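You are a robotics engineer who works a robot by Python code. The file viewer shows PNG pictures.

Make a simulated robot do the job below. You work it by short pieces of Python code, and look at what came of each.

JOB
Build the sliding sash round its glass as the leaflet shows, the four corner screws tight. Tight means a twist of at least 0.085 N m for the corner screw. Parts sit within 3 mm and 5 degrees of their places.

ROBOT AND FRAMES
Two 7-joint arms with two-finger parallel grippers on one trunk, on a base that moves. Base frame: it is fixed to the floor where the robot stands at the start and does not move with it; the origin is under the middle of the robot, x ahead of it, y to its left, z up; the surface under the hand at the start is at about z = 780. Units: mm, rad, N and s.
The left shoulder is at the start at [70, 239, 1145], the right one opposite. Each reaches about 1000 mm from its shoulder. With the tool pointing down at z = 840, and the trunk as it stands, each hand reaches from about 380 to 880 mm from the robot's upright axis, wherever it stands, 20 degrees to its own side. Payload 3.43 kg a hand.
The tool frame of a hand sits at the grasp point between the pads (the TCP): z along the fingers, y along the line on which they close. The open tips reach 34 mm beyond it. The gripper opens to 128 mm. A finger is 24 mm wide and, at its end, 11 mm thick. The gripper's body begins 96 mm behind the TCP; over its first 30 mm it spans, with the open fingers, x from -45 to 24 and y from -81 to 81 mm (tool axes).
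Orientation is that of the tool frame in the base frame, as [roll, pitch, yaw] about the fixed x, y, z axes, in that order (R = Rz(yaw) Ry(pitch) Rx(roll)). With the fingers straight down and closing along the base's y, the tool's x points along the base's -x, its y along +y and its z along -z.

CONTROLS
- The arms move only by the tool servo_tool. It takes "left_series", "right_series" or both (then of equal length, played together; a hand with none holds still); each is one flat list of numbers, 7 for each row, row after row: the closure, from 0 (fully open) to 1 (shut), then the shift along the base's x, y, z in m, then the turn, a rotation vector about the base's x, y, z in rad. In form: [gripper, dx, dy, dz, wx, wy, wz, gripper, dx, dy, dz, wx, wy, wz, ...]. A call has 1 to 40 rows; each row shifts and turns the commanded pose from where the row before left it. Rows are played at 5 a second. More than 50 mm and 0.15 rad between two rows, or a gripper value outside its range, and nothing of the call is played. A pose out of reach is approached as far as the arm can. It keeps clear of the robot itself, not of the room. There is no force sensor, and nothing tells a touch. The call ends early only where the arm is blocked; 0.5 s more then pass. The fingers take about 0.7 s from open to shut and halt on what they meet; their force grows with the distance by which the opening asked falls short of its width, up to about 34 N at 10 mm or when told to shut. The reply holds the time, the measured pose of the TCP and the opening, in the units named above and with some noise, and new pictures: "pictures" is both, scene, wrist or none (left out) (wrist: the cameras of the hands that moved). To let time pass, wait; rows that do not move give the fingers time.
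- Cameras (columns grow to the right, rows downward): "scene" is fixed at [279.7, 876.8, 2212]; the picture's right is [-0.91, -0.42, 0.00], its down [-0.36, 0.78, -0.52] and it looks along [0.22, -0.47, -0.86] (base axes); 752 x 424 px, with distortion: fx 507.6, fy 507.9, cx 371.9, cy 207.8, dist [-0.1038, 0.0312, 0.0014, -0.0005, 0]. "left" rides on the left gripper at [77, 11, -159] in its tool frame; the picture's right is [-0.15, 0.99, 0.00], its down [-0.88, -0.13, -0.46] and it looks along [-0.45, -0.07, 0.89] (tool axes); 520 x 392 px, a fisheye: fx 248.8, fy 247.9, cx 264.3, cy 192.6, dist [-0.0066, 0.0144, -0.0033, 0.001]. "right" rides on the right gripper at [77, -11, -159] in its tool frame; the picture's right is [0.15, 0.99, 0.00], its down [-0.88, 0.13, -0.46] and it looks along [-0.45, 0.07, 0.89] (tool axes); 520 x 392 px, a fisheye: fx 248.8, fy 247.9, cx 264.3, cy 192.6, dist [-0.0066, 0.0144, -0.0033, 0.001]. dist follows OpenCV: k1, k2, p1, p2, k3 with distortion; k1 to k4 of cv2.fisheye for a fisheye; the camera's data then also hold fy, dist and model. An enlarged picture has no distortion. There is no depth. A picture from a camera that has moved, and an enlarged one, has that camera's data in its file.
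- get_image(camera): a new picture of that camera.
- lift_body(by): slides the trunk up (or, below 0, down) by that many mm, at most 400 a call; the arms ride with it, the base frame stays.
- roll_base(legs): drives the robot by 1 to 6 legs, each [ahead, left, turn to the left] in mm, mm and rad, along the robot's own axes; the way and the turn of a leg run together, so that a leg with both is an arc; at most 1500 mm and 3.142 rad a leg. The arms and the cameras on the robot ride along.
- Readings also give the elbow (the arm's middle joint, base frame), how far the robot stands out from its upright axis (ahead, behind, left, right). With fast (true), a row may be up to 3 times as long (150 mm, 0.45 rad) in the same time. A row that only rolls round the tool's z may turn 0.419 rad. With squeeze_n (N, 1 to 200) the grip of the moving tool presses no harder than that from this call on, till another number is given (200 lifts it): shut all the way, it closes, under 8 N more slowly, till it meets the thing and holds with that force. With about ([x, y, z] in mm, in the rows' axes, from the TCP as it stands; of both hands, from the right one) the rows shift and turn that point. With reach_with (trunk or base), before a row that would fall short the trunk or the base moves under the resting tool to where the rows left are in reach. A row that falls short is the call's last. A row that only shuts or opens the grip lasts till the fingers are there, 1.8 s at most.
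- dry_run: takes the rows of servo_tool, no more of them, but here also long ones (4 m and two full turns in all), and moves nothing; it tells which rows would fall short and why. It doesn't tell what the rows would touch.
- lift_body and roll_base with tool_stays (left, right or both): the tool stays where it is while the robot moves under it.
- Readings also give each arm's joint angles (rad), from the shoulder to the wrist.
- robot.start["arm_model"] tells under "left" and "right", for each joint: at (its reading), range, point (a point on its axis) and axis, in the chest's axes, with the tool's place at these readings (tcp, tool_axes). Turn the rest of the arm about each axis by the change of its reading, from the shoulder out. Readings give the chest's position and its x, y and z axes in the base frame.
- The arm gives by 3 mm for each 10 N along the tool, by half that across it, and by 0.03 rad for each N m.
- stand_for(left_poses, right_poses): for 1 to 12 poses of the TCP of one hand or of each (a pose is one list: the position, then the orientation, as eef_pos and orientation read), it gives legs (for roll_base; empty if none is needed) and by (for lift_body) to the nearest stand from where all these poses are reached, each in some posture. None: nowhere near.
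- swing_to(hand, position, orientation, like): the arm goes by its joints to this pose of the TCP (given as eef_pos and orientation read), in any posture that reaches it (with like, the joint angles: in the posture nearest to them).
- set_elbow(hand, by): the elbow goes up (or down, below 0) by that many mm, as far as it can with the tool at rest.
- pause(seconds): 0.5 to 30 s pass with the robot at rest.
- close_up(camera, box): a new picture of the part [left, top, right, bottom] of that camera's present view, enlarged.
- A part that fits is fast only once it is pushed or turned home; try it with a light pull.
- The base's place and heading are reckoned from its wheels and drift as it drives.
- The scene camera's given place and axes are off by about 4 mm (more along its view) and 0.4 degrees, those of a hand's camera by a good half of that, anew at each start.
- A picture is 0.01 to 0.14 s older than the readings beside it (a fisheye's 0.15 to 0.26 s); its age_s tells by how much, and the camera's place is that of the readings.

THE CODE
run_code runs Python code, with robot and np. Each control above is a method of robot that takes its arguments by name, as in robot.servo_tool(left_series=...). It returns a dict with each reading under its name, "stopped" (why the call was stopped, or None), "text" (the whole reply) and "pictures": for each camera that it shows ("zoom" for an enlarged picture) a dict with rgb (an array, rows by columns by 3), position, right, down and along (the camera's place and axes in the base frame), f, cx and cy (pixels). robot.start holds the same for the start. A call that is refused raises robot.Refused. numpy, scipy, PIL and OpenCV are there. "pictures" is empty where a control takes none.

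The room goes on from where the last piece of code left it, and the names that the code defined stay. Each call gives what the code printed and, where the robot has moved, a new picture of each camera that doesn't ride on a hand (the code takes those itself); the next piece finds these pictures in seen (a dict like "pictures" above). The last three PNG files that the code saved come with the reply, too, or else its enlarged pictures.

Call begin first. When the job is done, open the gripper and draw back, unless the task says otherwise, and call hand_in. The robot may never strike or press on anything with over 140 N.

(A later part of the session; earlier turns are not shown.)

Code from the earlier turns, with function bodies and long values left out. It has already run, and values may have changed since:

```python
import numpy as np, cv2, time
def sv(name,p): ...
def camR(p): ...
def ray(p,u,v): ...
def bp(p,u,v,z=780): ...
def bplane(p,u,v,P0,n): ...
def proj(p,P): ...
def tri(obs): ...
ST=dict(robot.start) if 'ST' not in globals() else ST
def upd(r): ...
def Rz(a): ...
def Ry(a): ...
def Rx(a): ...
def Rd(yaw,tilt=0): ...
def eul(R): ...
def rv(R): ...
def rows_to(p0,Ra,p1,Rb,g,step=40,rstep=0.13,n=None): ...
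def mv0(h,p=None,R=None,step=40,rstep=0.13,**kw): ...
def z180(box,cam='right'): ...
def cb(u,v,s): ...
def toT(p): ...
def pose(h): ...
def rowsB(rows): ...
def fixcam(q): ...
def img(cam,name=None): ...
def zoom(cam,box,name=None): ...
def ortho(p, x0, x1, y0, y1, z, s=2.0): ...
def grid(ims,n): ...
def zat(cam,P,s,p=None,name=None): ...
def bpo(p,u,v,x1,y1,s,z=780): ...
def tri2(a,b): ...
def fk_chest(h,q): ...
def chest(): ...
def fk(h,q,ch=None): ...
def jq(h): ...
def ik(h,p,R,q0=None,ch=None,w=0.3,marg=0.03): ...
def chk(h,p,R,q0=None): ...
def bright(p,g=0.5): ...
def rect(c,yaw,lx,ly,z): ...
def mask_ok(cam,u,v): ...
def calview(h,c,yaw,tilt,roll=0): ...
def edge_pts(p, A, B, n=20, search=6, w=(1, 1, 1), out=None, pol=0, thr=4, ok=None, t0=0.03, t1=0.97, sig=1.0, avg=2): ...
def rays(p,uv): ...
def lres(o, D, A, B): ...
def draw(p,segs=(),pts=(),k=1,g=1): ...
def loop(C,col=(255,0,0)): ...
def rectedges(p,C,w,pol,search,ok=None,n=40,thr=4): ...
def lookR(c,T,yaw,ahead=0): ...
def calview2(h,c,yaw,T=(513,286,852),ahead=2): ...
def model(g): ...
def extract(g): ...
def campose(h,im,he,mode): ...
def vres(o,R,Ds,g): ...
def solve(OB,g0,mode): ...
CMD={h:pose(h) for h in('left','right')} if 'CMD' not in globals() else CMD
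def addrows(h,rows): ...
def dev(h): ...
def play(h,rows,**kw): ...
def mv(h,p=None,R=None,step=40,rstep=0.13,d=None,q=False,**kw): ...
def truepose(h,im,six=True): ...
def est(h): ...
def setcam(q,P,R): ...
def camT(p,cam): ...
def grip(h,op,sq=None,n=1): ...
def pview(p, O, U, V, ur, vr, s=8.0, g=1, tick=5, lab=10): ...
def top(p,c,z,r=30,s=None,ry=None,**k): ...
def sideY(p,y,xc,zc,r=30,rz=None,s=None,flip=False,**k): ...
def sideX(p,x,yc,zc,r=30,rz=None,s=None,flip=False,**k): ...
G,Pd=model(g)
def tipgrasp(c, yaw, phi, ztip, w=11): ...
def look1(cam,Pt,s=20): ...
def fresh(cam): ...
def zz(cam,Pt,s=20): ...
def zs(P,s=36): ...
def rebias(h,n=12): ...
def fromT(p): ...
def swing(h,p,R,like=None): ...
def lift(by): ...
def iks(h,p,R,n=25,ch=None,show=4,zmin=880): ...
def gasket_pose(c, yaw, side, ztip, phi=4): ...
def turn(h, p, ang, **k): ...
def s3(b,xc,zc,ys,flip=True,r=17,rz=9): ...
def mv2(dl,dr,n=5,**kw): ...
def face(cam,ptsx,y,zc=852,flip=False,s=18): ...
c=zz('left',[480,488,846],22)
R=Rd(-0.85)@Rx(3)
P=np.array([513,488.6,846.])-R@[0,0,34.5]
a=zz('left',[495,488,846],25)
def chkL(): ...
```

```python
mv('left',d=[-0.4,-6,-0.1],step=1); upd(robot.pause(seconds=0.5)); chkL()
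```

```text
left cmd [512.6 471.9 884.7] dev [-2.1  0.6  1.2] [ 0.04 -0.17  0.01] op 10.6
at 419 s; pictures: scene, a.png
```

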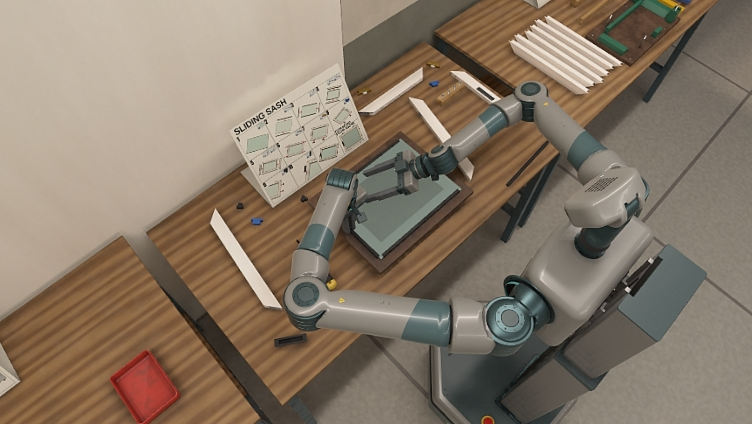

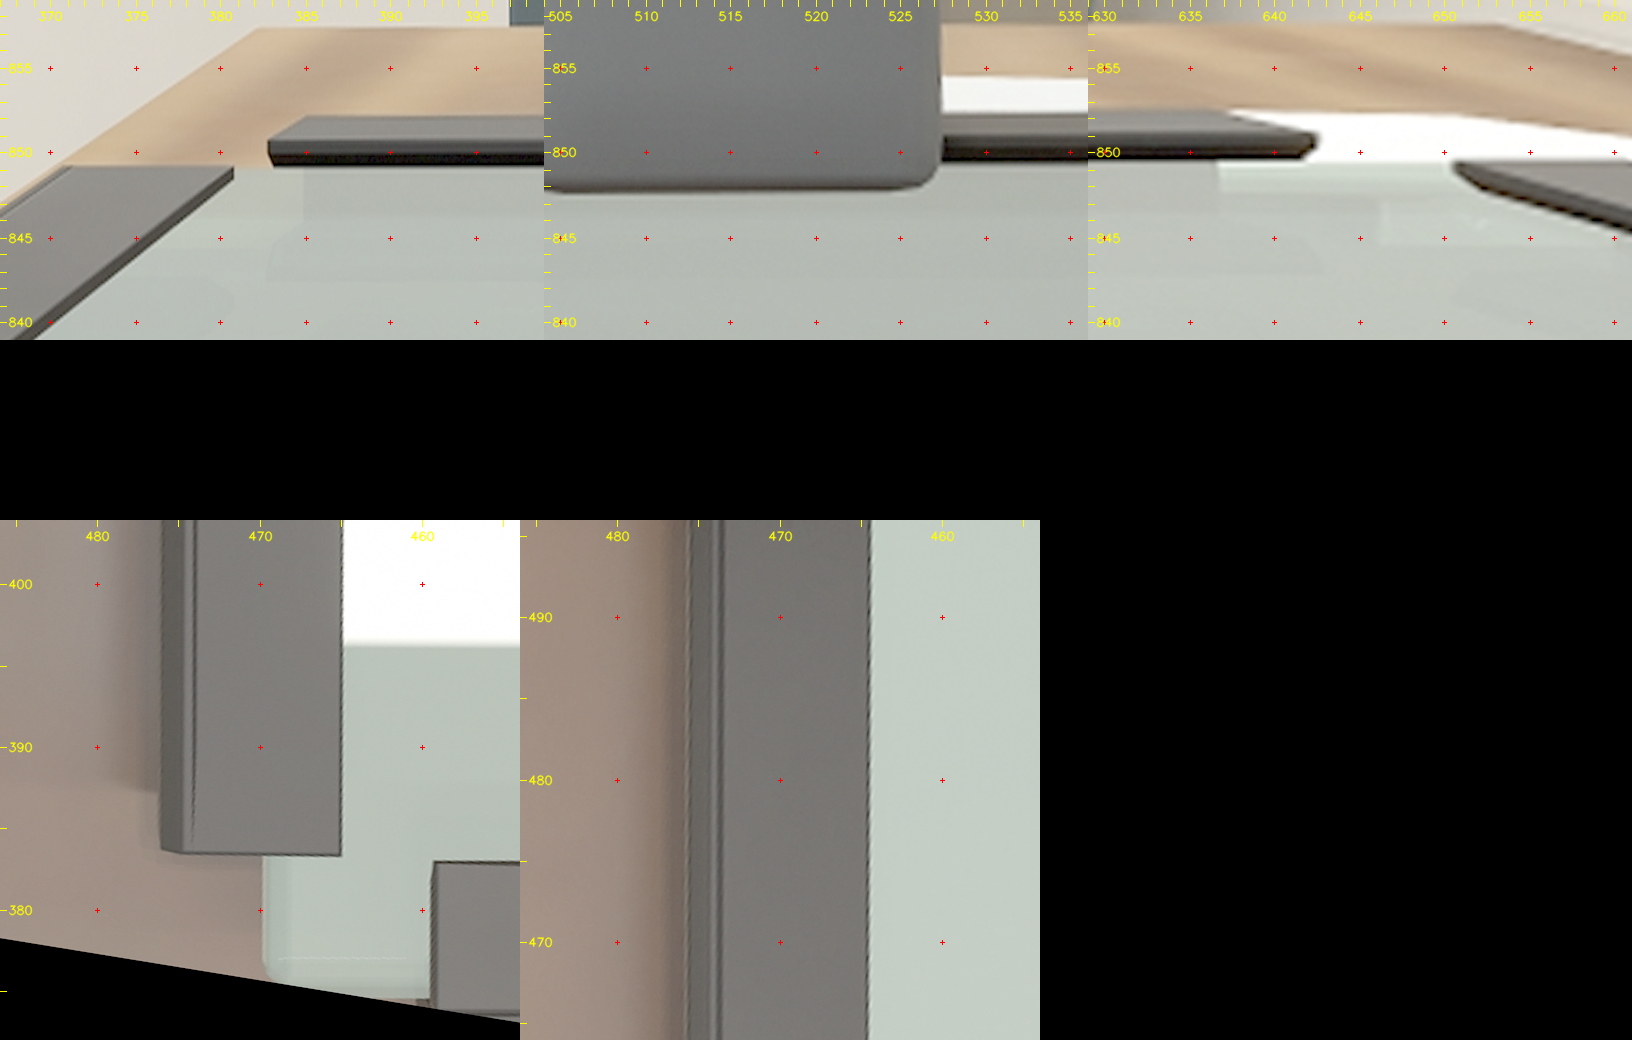

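```python
mv('left',d=[0.8,-6,0],step=1); upd(robot.pause(seconds=0.5)); grip('left',20); mv('left',d=[0,0,10],step=5); chkL()
```

```text
left cmd [513.4 465.9 884.7] dev [ 0.   1.9 -0.5] [ 0.21 -0.29  0.24] op 10.6
left opening 19.8
left cmd [513.4 465.9 894.7] dev [-0.   0.7 -0.1] [ 0.16 -0.17  0.01] op 19.8
at 423 s; pictures: scene, a.png
```

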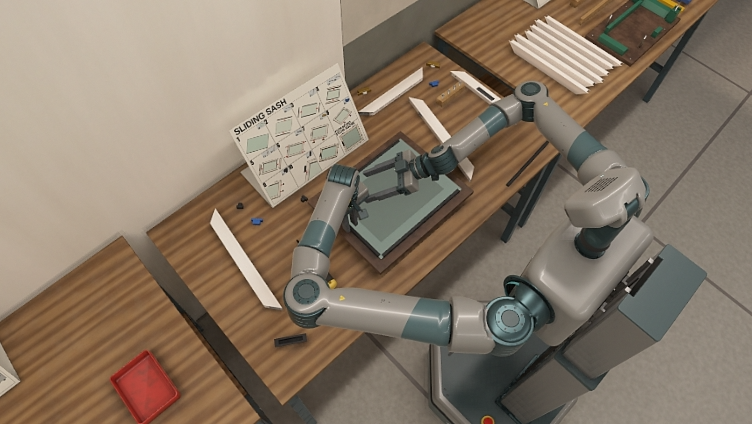

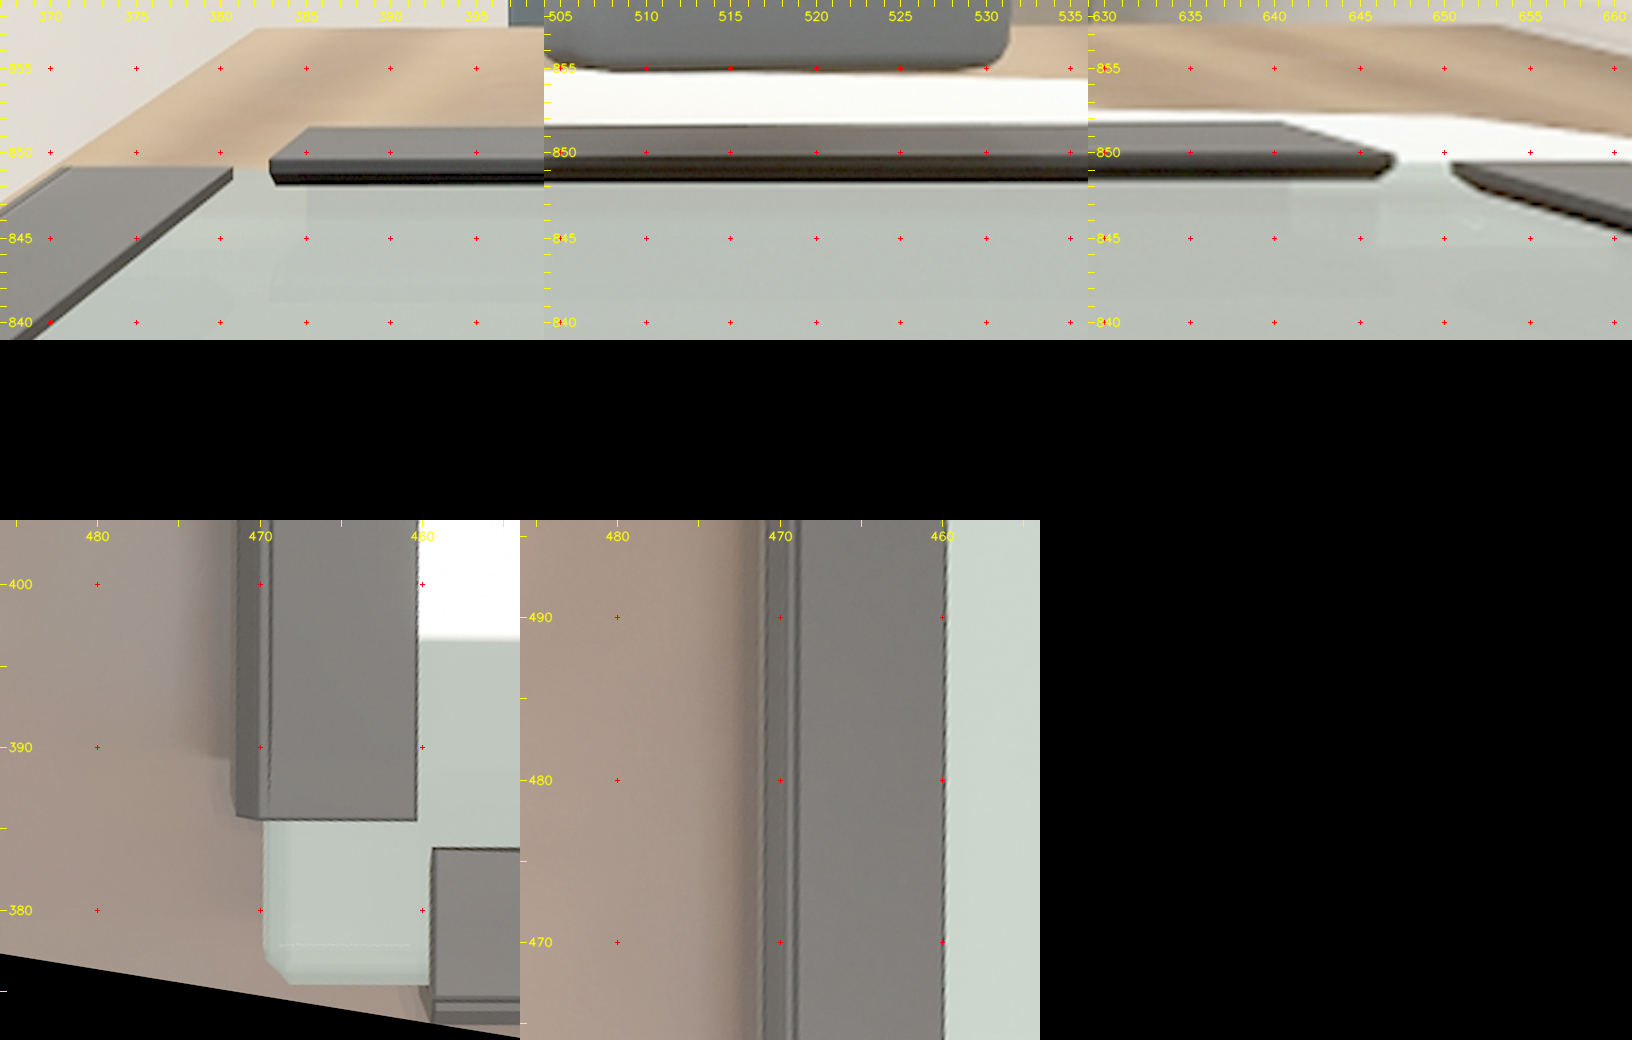

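```python
mv('left',d=[0,0,70]); grip('left',85,sq=200)
mv('right',[540,280,950],Rd(35,45)); mv('right',[450,-50,980],Rd(0,10)); mv('right',[400,-185,940],Rd(0,5))
rebias('right',10)
a=zz('right',[297,-55,785],22); c=zz('right',[318,-311,785],22)
sv('a.png',grid([top(a,(297,-55),787,16,g=.5),top(c,(318,-311),787,16,g=.5)],2))
mv('left',[540,300,960],Rd(-30,35)); mv('left',[560,260,915],Rd(-47,58)); mv('left',[560,260,888]); print(jq('left'))
```

```text
left cmd [513.4 465.9 964.7] dev [ 0.5 -0.6 -0.4] [ 0.16 -0.23 -0.05] op 19.8
left opening 85.3
right cmd [540. 280. 950.] dev [1.4 0.6 1.7] [ 0.11  0.17 -0.  ] op 85.8
right cmd [450. -50. 980.] dev [-0.8  1.1  0.9] [ 0.09  0.15 -0.02] op 85.8
right cmd [ 400. -185.  940.] dev [1.3 0.9 0.4] [ 0.03 -0.1   0.26] op 85.8
rebias right [0.974 1.031 0.65 ] [ 0.034  0.056 -0.003] 10
left cmd [540. 300. 960.] dev [ 0.7 -1.2 -2.1] [-0.15 -0.12  0.  ] op 85.3
left cmd [560. 260. 915.] dev [-0.2  1.  -1.8] [ 0.   -0.06  0.29] op 85.3
left cmd [560. 260. 888.] dev [0.4 1.6 0.6] [-0.1  -0.2   0.51] op 85.3
[ 1.274  0.677 -1.552  2.023 -2.581  0.716 -2.244]
at 435 s; pictures: scene, a.png
```

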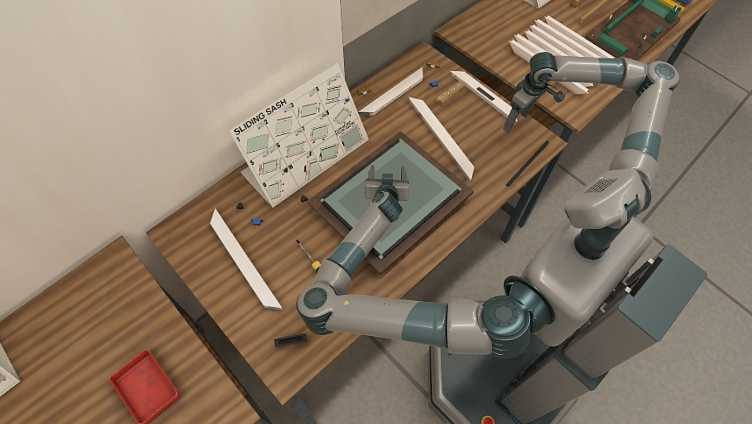

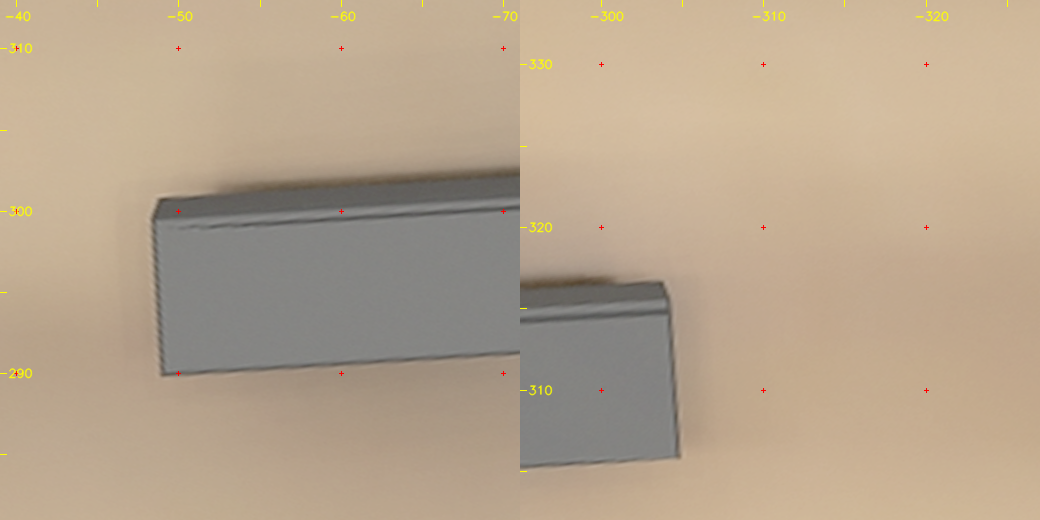

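```python
P,R=gasket_pose((303.3,-176.5),-86.4,-1,785.5,phi=3); print(P)
grip('right',18); mv('right',P+[0,0,60],R); mv('right',P+[0,0,10],R); mv('right',P,R,step=4); upd(robot.pause(seconds=0.5))
c0=zz('right',[303,-165,787],25)
grip('right',0,sq=3); mv('right',d=[0,0,15],step=5)
c=zz('right',[303,-165,802],25)
sv('a.png',bright(grid([c0,c],2)))
if ST['right_opening']>9.9:
    mv('right',d=[0,0,80],step=15); turn('right',[511,98,915],-94.05,step=25,rstep=0.1)
    mv('right',[511,98,893],step=6); upd(robot.pause(seconds=0.5))
    def chkR(y=107,zc=850):
        a=zz('right',[630,110,850],22); c=zz('right',[545,110,850],22)
        sv('b.png',grid([face('left',[645,505,383],y,zc,flip=True),grid([top(a,(636,108),851,16,g=.5),top(c,(545,108),851,16,g=.5)],2)],1))
    chkR(105,854)
```

```text
[ 305.076 -176.388  819.166]
right opening 17.8
right cmd [ 305.1 -176.4  879.2] dev [-1.2  0.2  0.5] [ 0.05  0.07 -0.15] op 17.8
right cmd [ 305.1 -176.4  829.2] dev [-1.8 -0.8  0.7] [ 0.17  0.08 -0.04] op 17.8
right cmd [ 305.1 -176.4  819.2] dev [-0.5  0.1  0.9] [ 0.17  0.08 -0.04] op 17.8
right opening 11.0
right cmd [ 305.1 -176.4  834.2] dev [-0.8 -0.7  0. ] [ 0.07 -0.15 -0.15] op 10.8
right cmd [ 305.1 -176.4  914.2] dev [-0.9 -0.6 -1.5] [ 0.07 -0.15 -0.15] op 10.8
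right cmd [511.  98. 915.] dev [-0.2 -2.5 -0.8] [-0.04 -0.17  0.33] op 10.8 [ 1.7   0.6  -1.74  1.78 -1.48  1.4   1.16]
right cmd [511.  98. 893.] dev [-0.   0.4 -0.8] [ 0.01 -0.17 -0.18] op 10.8
at 452 s; pictures: scene, a.png, b.png
```

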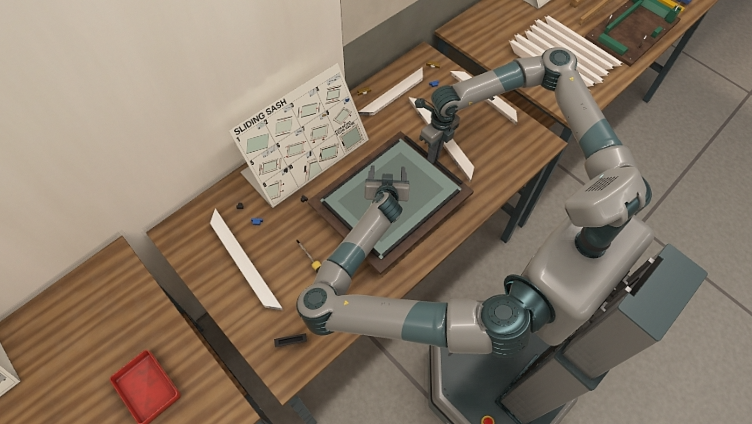

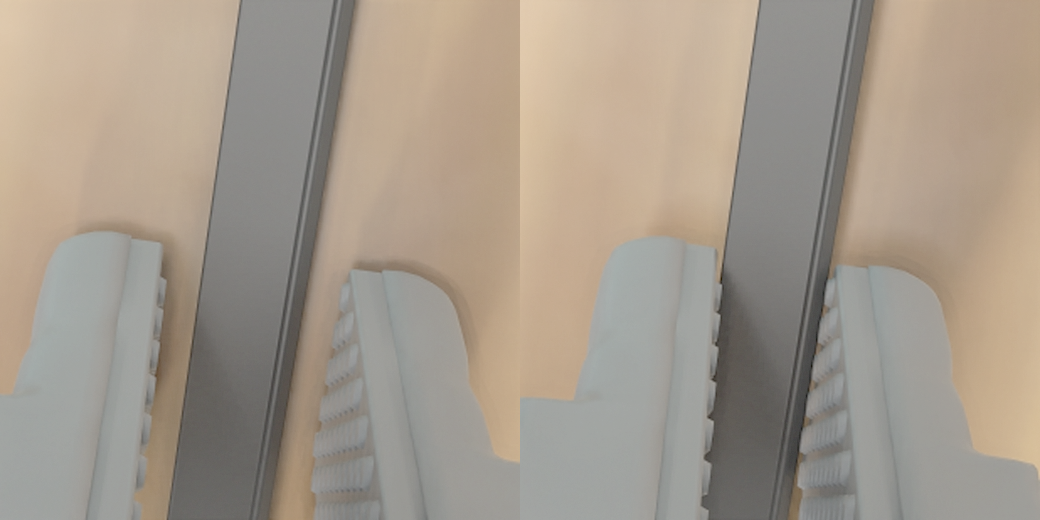

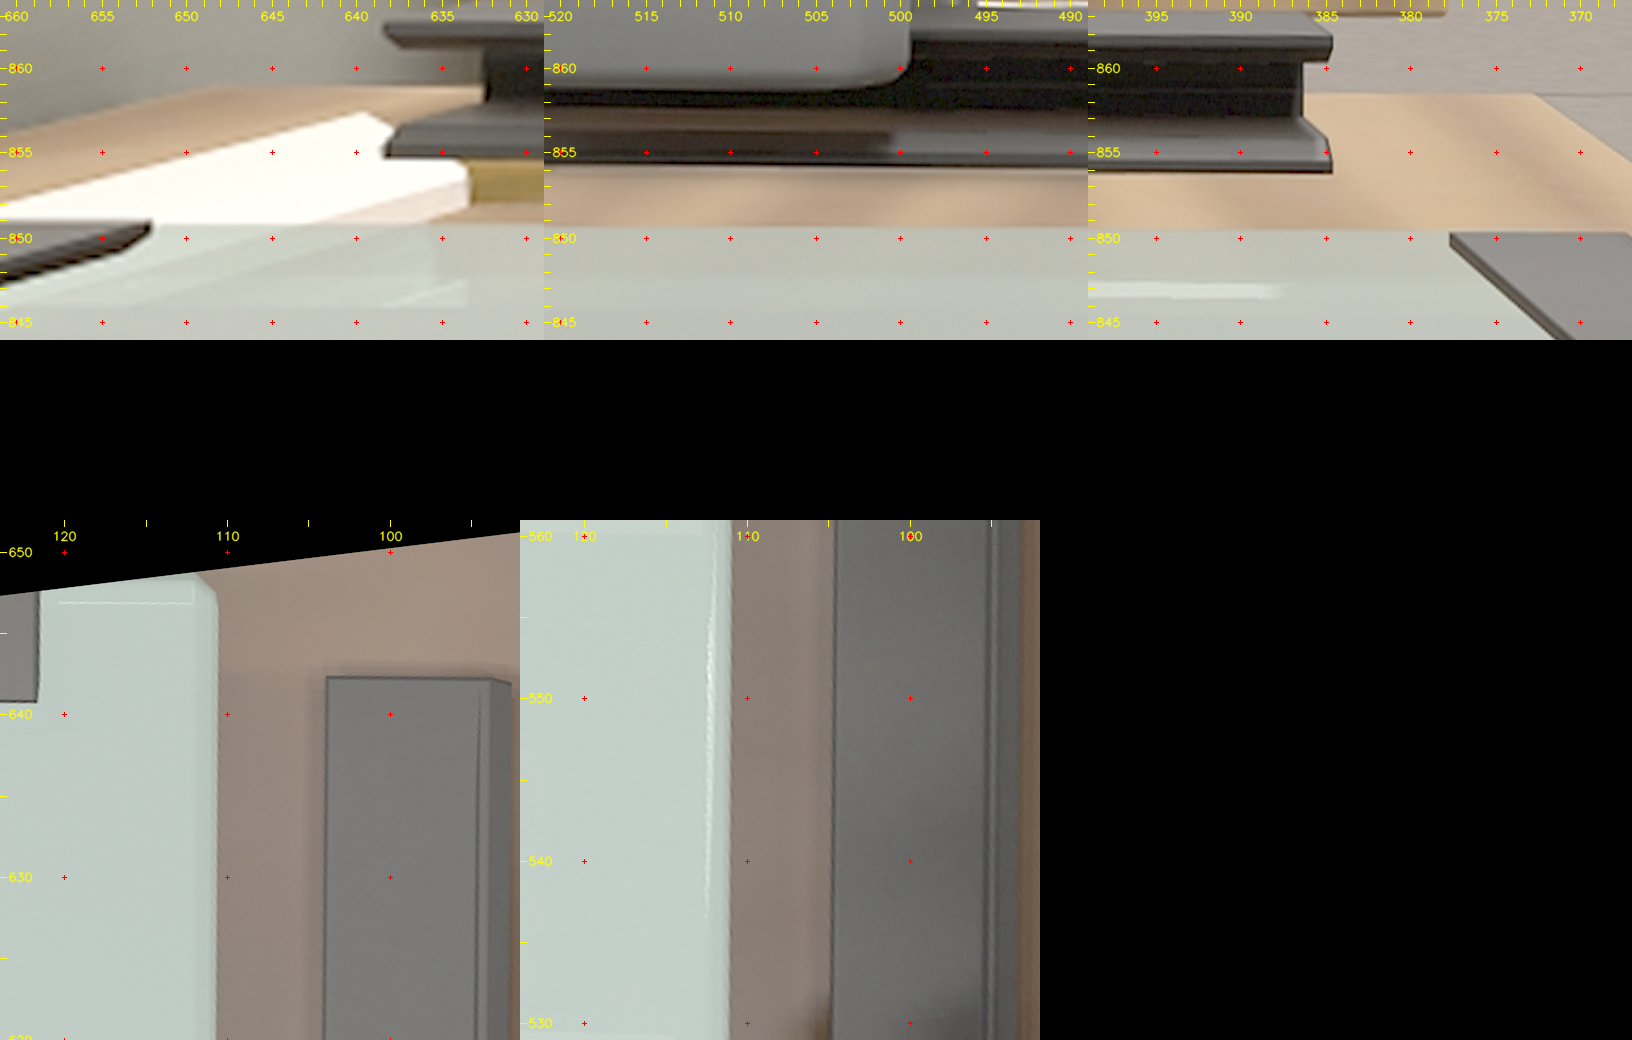

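```python
mv('right',d=[0,5.5,0],step=3); mv('right',d=[0,0,-7.6],step=2); upd(robot.pause(seconds=0.5)); chkR(111,852)
```

```text
right cmd [511.  103.5 893. ] dev [-0.7 -1.3 -1.1] [ 0.01 -0.17 -0.18] op 10.8
right cmd [511.  103.5 885.4] dev [-1.1 -0.2 -1.1] [ 0.01 -0.11 -0.18] op 10.8
at 454 s; pictures: scene, b.png
```

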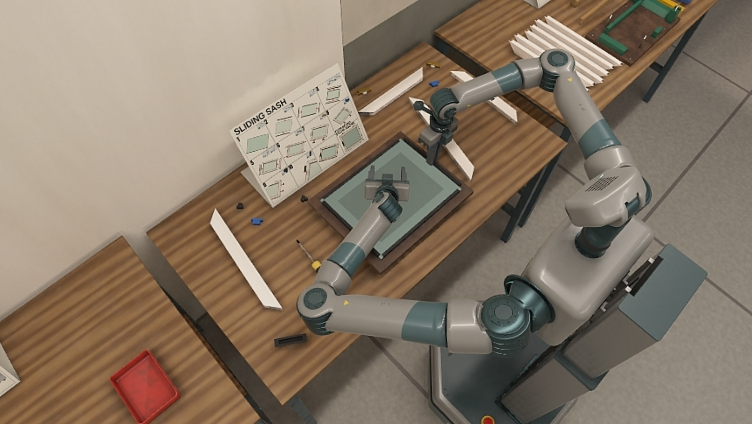

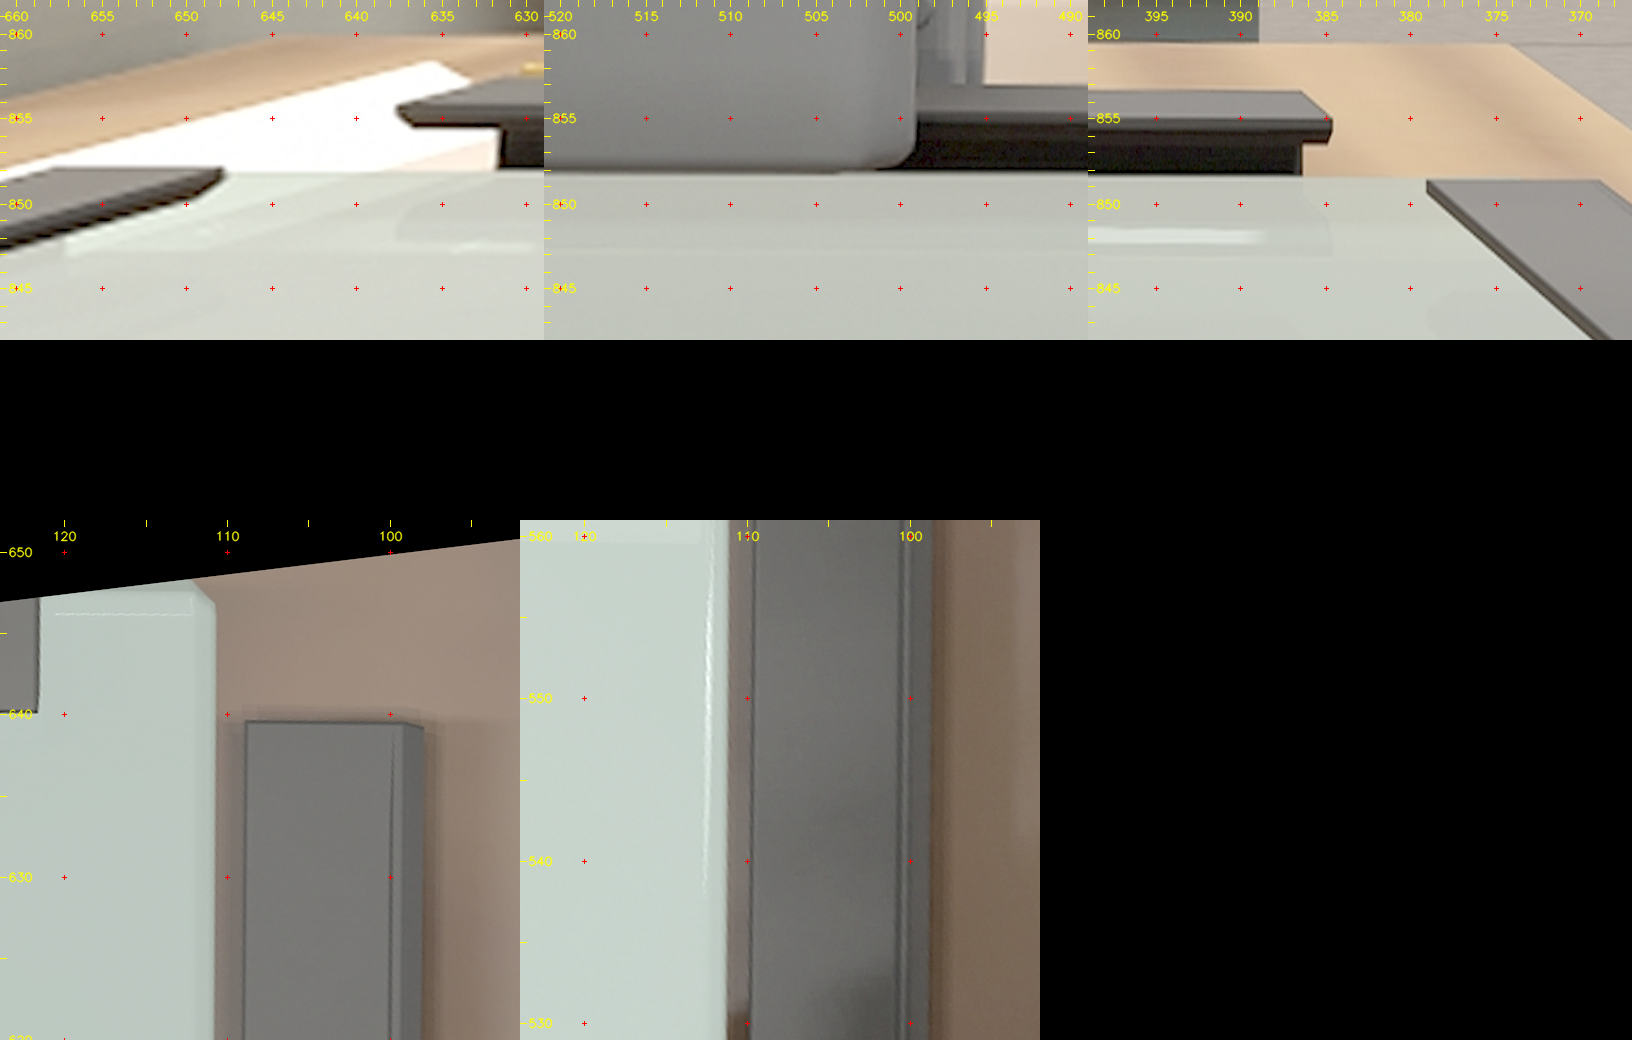

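```python
mv('right',d=[0,0,-0.7]); mv('right',d=[0,6.5,0],step=1); upd(robot.pause(seconds=0.5)); chkR(111,852)
```

```text
right cmd [511.  103.5 884.7] dev [ 0.9 -2.   1. ] [ 0.07 -0.12 -0.18] op 10.8
right cmd [511.  110.  884.7] dev [ 1.  -2.8  0.7] [-0.22 -0.06 -0.12] op 10.7
at 456 s; pictures: scene, b.png
```

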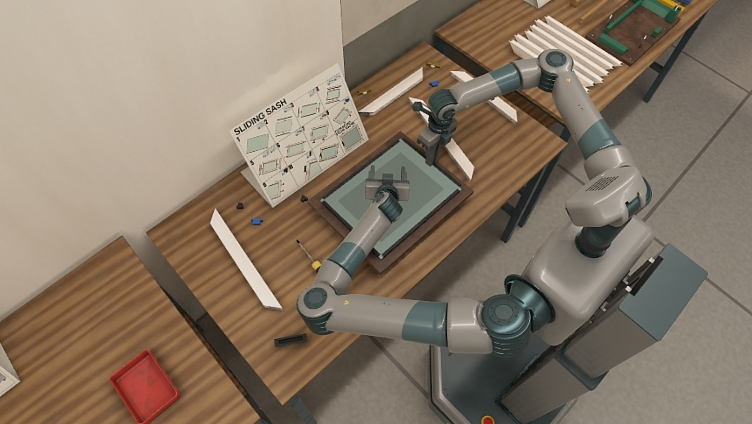

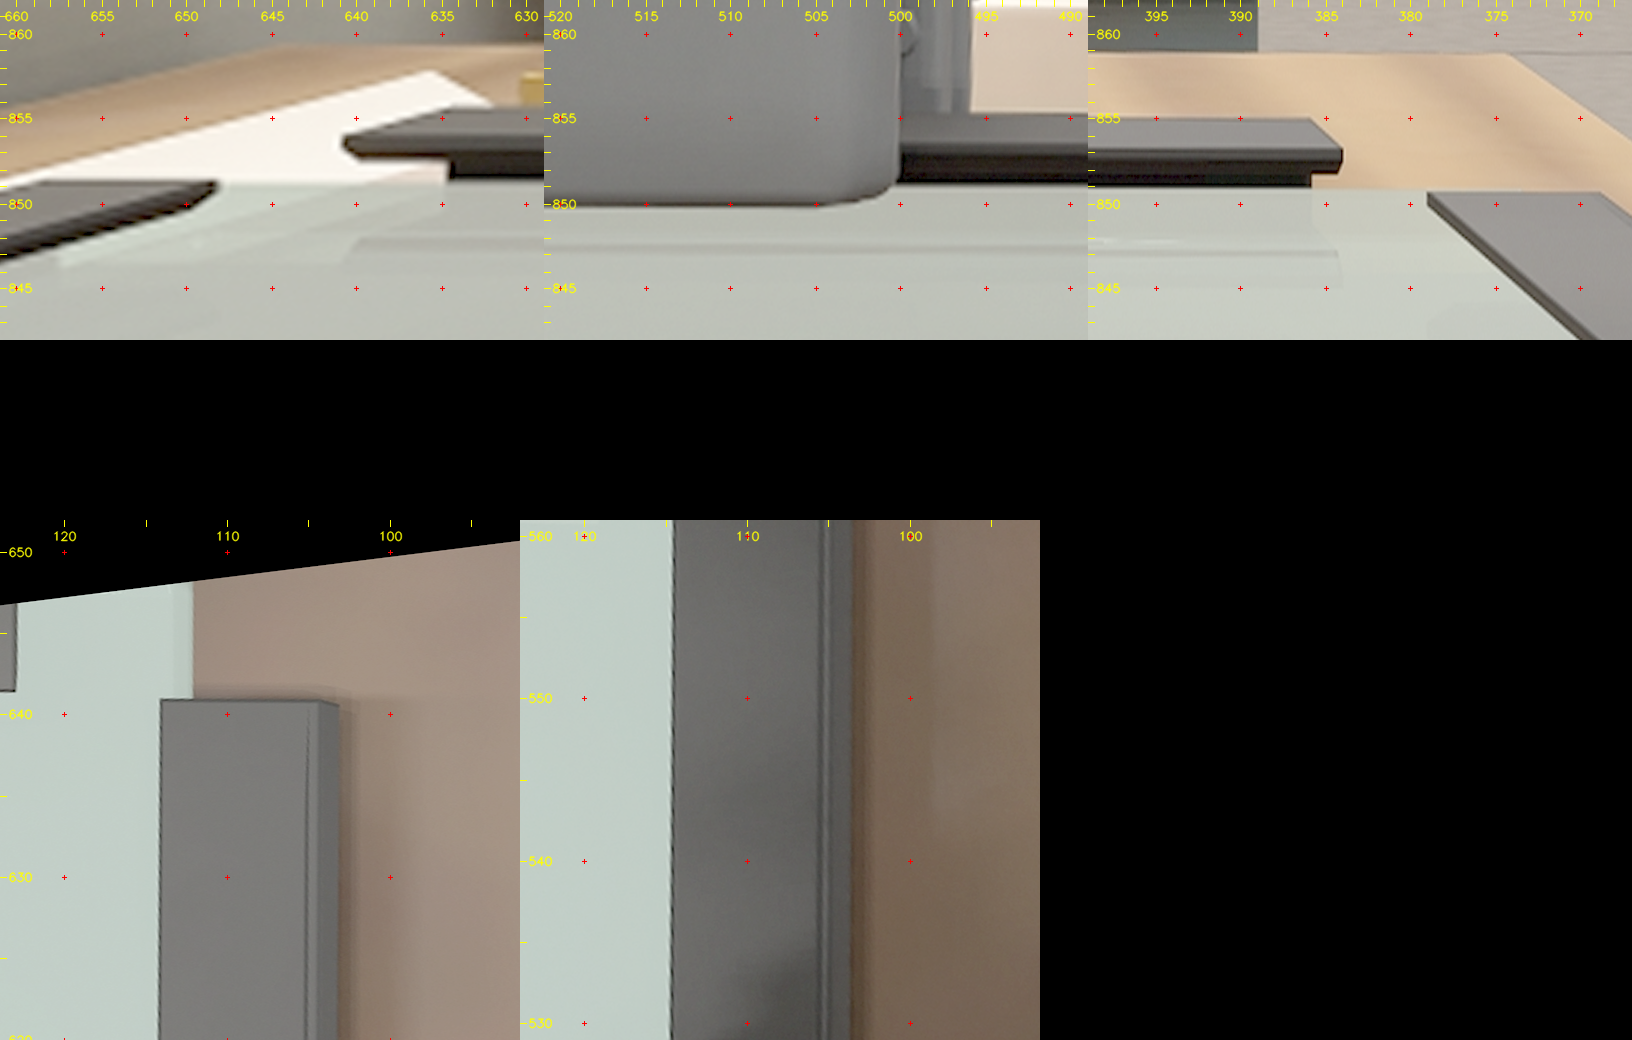

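```python
mv('right',d=[0,3,0],step=0.6); upd(robot.pause(seconds=0.5)); chkR(111,852)
```

```text
right cmd [511.  113.  884.7] dev [-1.8 -1.5 -0.4] [-0.16 -0.11 -0.18] op 10.7
at 458 s; pictures: scene, b.png
```

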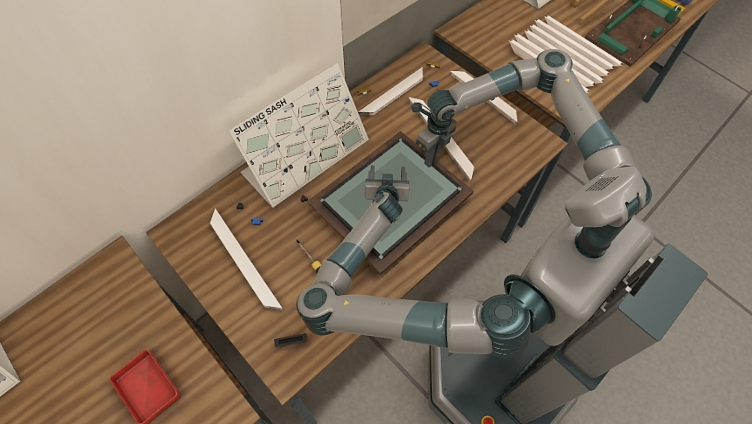

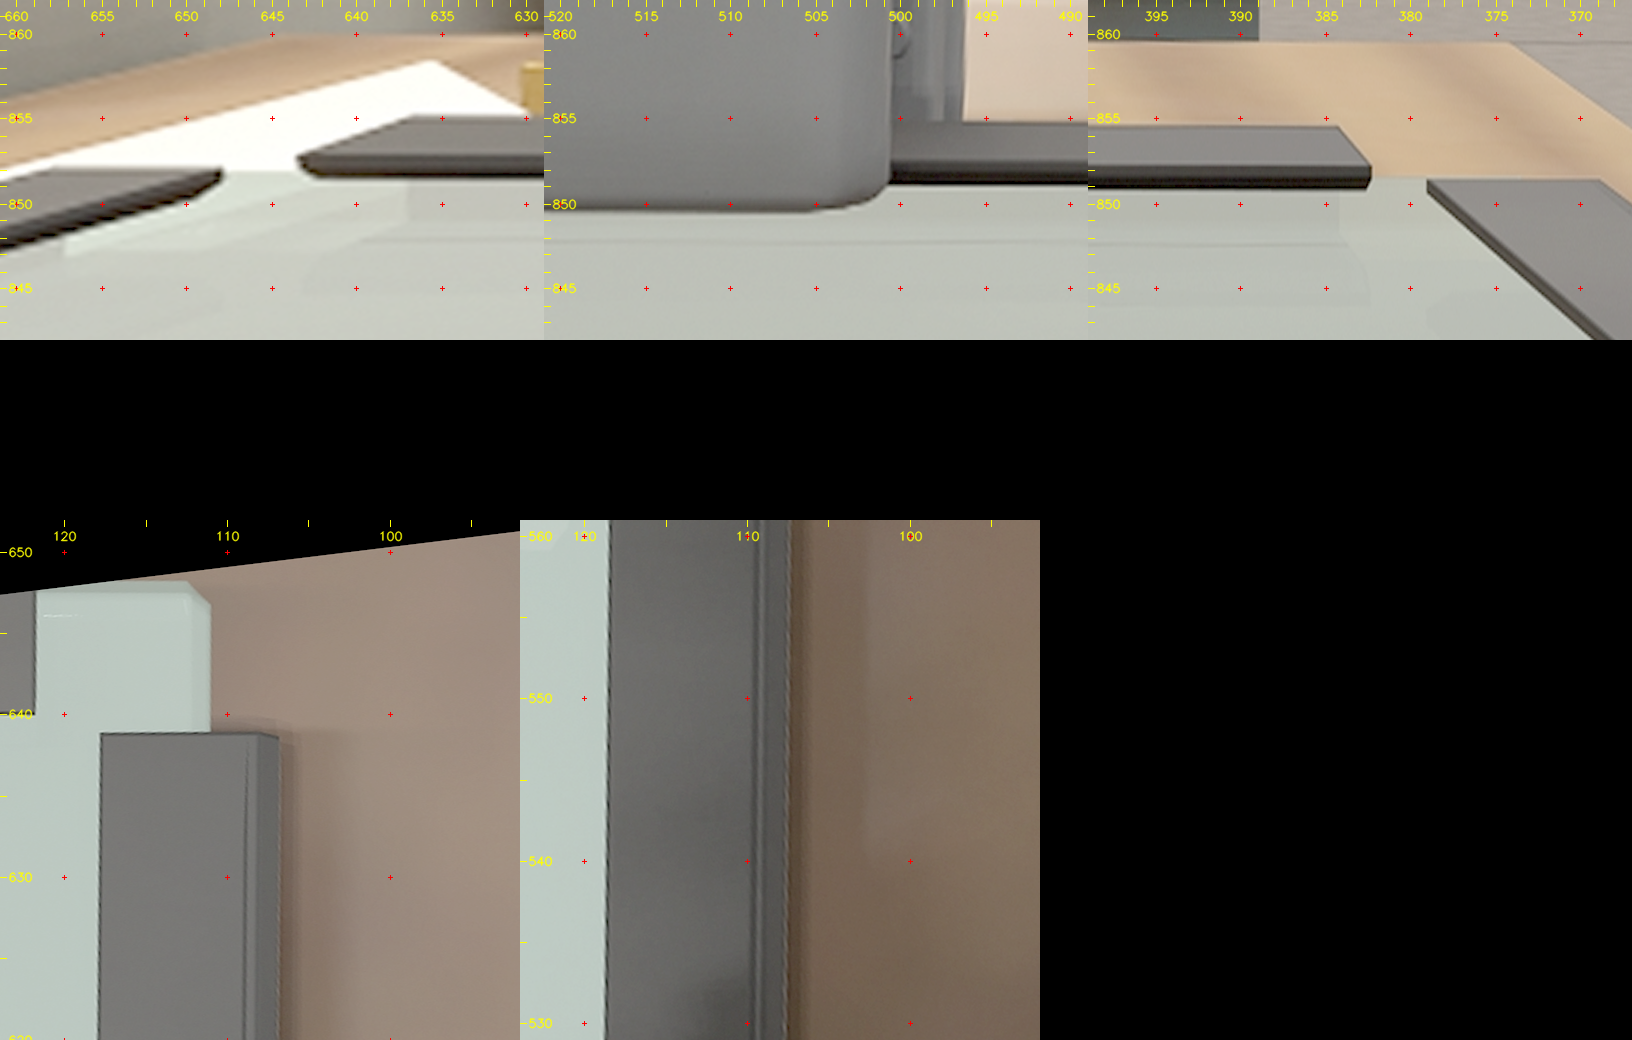

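```python
mv('right',d=[0,4,0],step=1); grip('right',20); mv('right',d=[0,0,25],step=8); grip('right',0,sq=200)
mv('left',[540,300,950],Rd(-35,45)); mv('left',[514,490,950],Rd(-0.45)); grip('left',0,sq=200)
mv('right',[511,92,910],Rd(-180.45)); mv('right',[511,92,876],step=10); mv('left',[514,489,905]); mv('left',[514,489,877],step=10)
mv2([0,-7,0],[0,7,0]); mv2([0,-4,0],[0,4,0]); upd(robot.pause(seconds=0.5)); mv2([0,12,0],[0,-12,0]); mv2([0,0,100],[0,0,100])
mv('left',[480,600,1050]); mv('right',[440,270,1160],Rd(-180,0))
```

```text
right cmd [511.  117.  884.7] dev [-0.7 -3.6  1.1] [-0.1  -0.06 -0.12] op 10.7
right opening 19.7
right cmd [511.  117.  909.7] dev [ 0.8 -0.5 -1.4] [0.19 0.17 0.11] op 19.8
right opening 0.1
left cmd [540. 300. 950.] dev [ 1.   1.  -0.5] [-0.14 -0.16 -0.12] op 85.3
left cmd [514. 490. 950.] dev [-0.9  2.4 -0.3] [ 0.03 -0.11 -0.21] op 85.3
left opening 0.0
right cmd [511.  92. 910.] dev [-0.6  0.2 -0.5] [0.15 0.23 0.05] op 0.1
right cmd [511.  92. 876.] dev [ 0.1 -0.3 -1.2] [0.04 0.23 0.05] op 0.1
left cmd [514. 489. 905.] dev [-1.1  2.8 -0.9] [ 0.03 -0.   -0.21] op 0.0
left cmd [514. 489. 877.] dev [-0.5  1.  -0.6] [ 0.03 -0.   -0.21] op 0.0
left cmd [514. 482. 877.] dev [ 0.1  1.7 -0.8] [ 0.03 -0.   -0.21]
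right cmd [511.  99. 876.] dev [-1.  -0.  -0.1] [0.04 0.23 0.05]
left cmd [514. 478. 877.] dev [-0.7  2.9  1.4] [ 0.32 -0.06 -0.16]
right cmd [511. 103. 876.] dev [-0.8 -3.9 -0.5] [-0.26  0.23  0.11]
left cmd [514. 490. 877.] dev [-0.4  0.5  1.1] [-0.09 -0.06 -0.16]
right cmd [511.  91. 876.] dev [ 0.2  0.9 -0.4] [0.04 0.29 0.16]
left cmd [514. 490. 977.] dev [ 0.7 -0.   0.2] [-0.09 -0.06 -0.16]
right cmd [511.  91. 976.] dev [-1.  -1.8 -1.2] [0.04 0.29 0.16]
left cmd [ 480.  600. 1050.] dev [-0.4  1.8  0.7] [-0.09 -0.06 -0.27] op 0.0
right cmd [ 440.  270. 1160.] dev [-0.6  0.5 -1. ] [-0.21  0.11  0.06] op 0.1
at 482 s; pictures: scene
```

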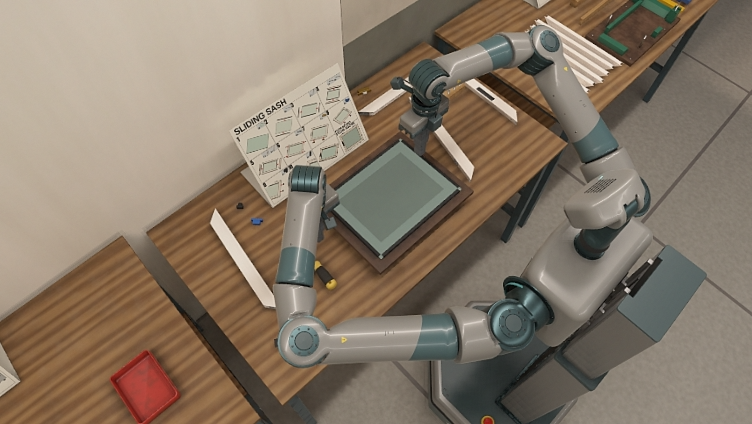

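```python
pr=img('right','b.png')
CN=G+(G.mean(0)-G)*0.035
sv('a.png',grid([top(zz('right',CN[k],20),CN[k],850,17,g=.6) for k in(0,1,3,2)],2))
```

```text
at 482 s; pictures: b.png, a.png
```

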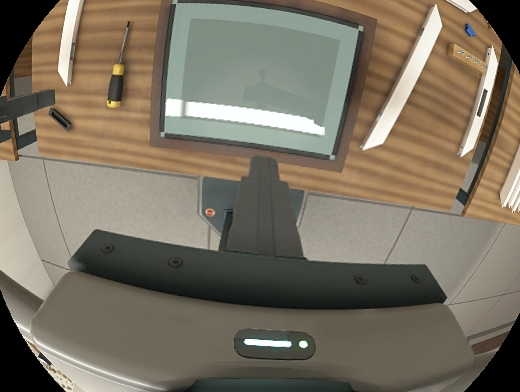

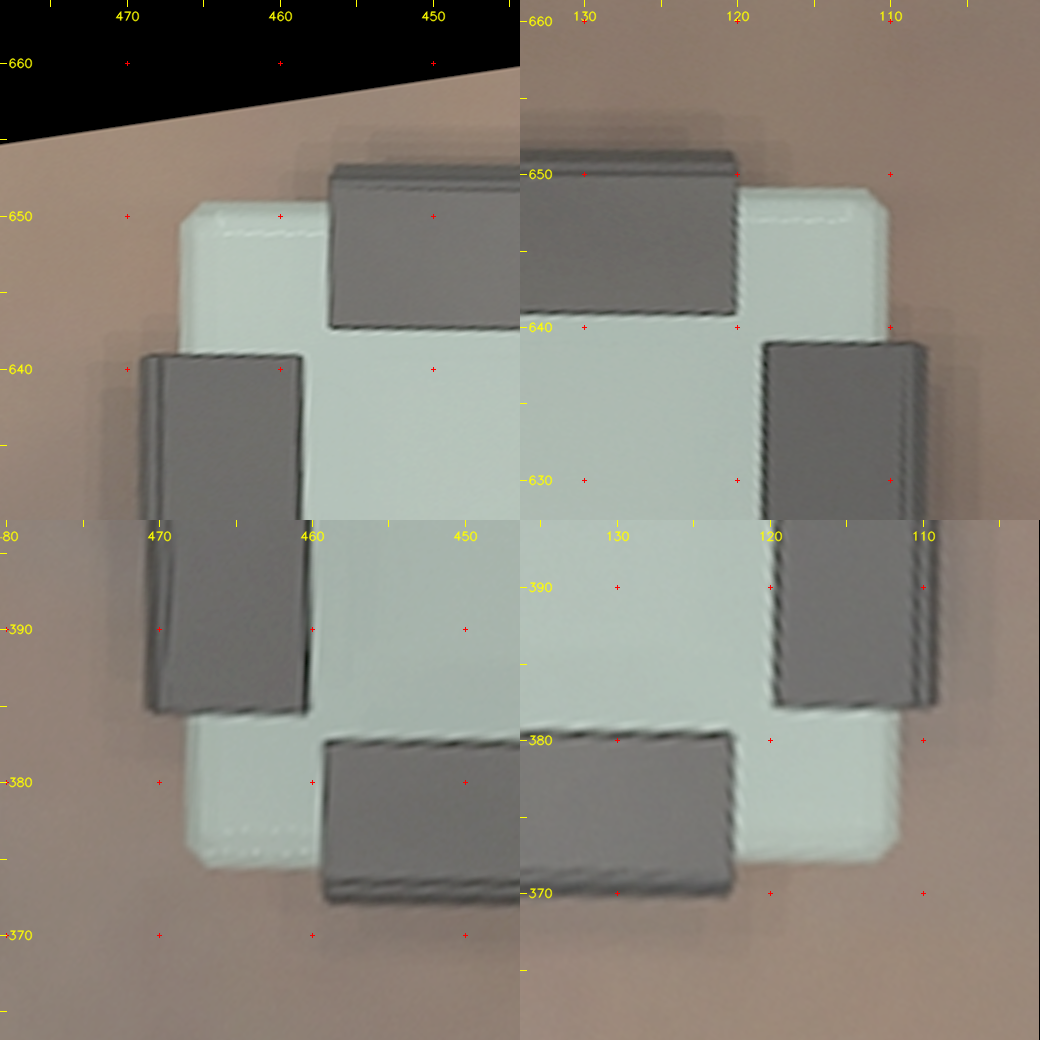

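```python
mv('right',[500,0,1100],Rd(-90,0)); mv('right',[620,-120,1080],Rd(0,10))
mv('left',[680,680,1080],Rd(0,15))
pl=img('left'); pr=img('right')
sv('a.png',grid([pl,pr],2))
sv('b.png',grid([pview(pl,[0,0,797],[0,1,0],[1,0,0],(880,520),(400,960),1.6,tick=10,lab=50),pview(pr,[0,0,797],[0,1,0],[1,0,0],(120,-400),(400,960),1.6,tick=10,lab=50)],2))
```

```text
right cmd [ 500.    0. 1100.] dev [-0.9 -2.5 -0.8] [0.17 0.26 0.07] op 0.1
right cmd [ 620. -120. 1080.] dev [ 0.2 -1.3 -1. ] [ 0.09  0.09 -0.19] op 0.1
left cmd [ 680.  680. 1080.] dev [-1.3  2.  -0.7] [-0.09  0.05 -0.12] op 0.0
at 490 s; pictures: scene, a.png, b.png
```

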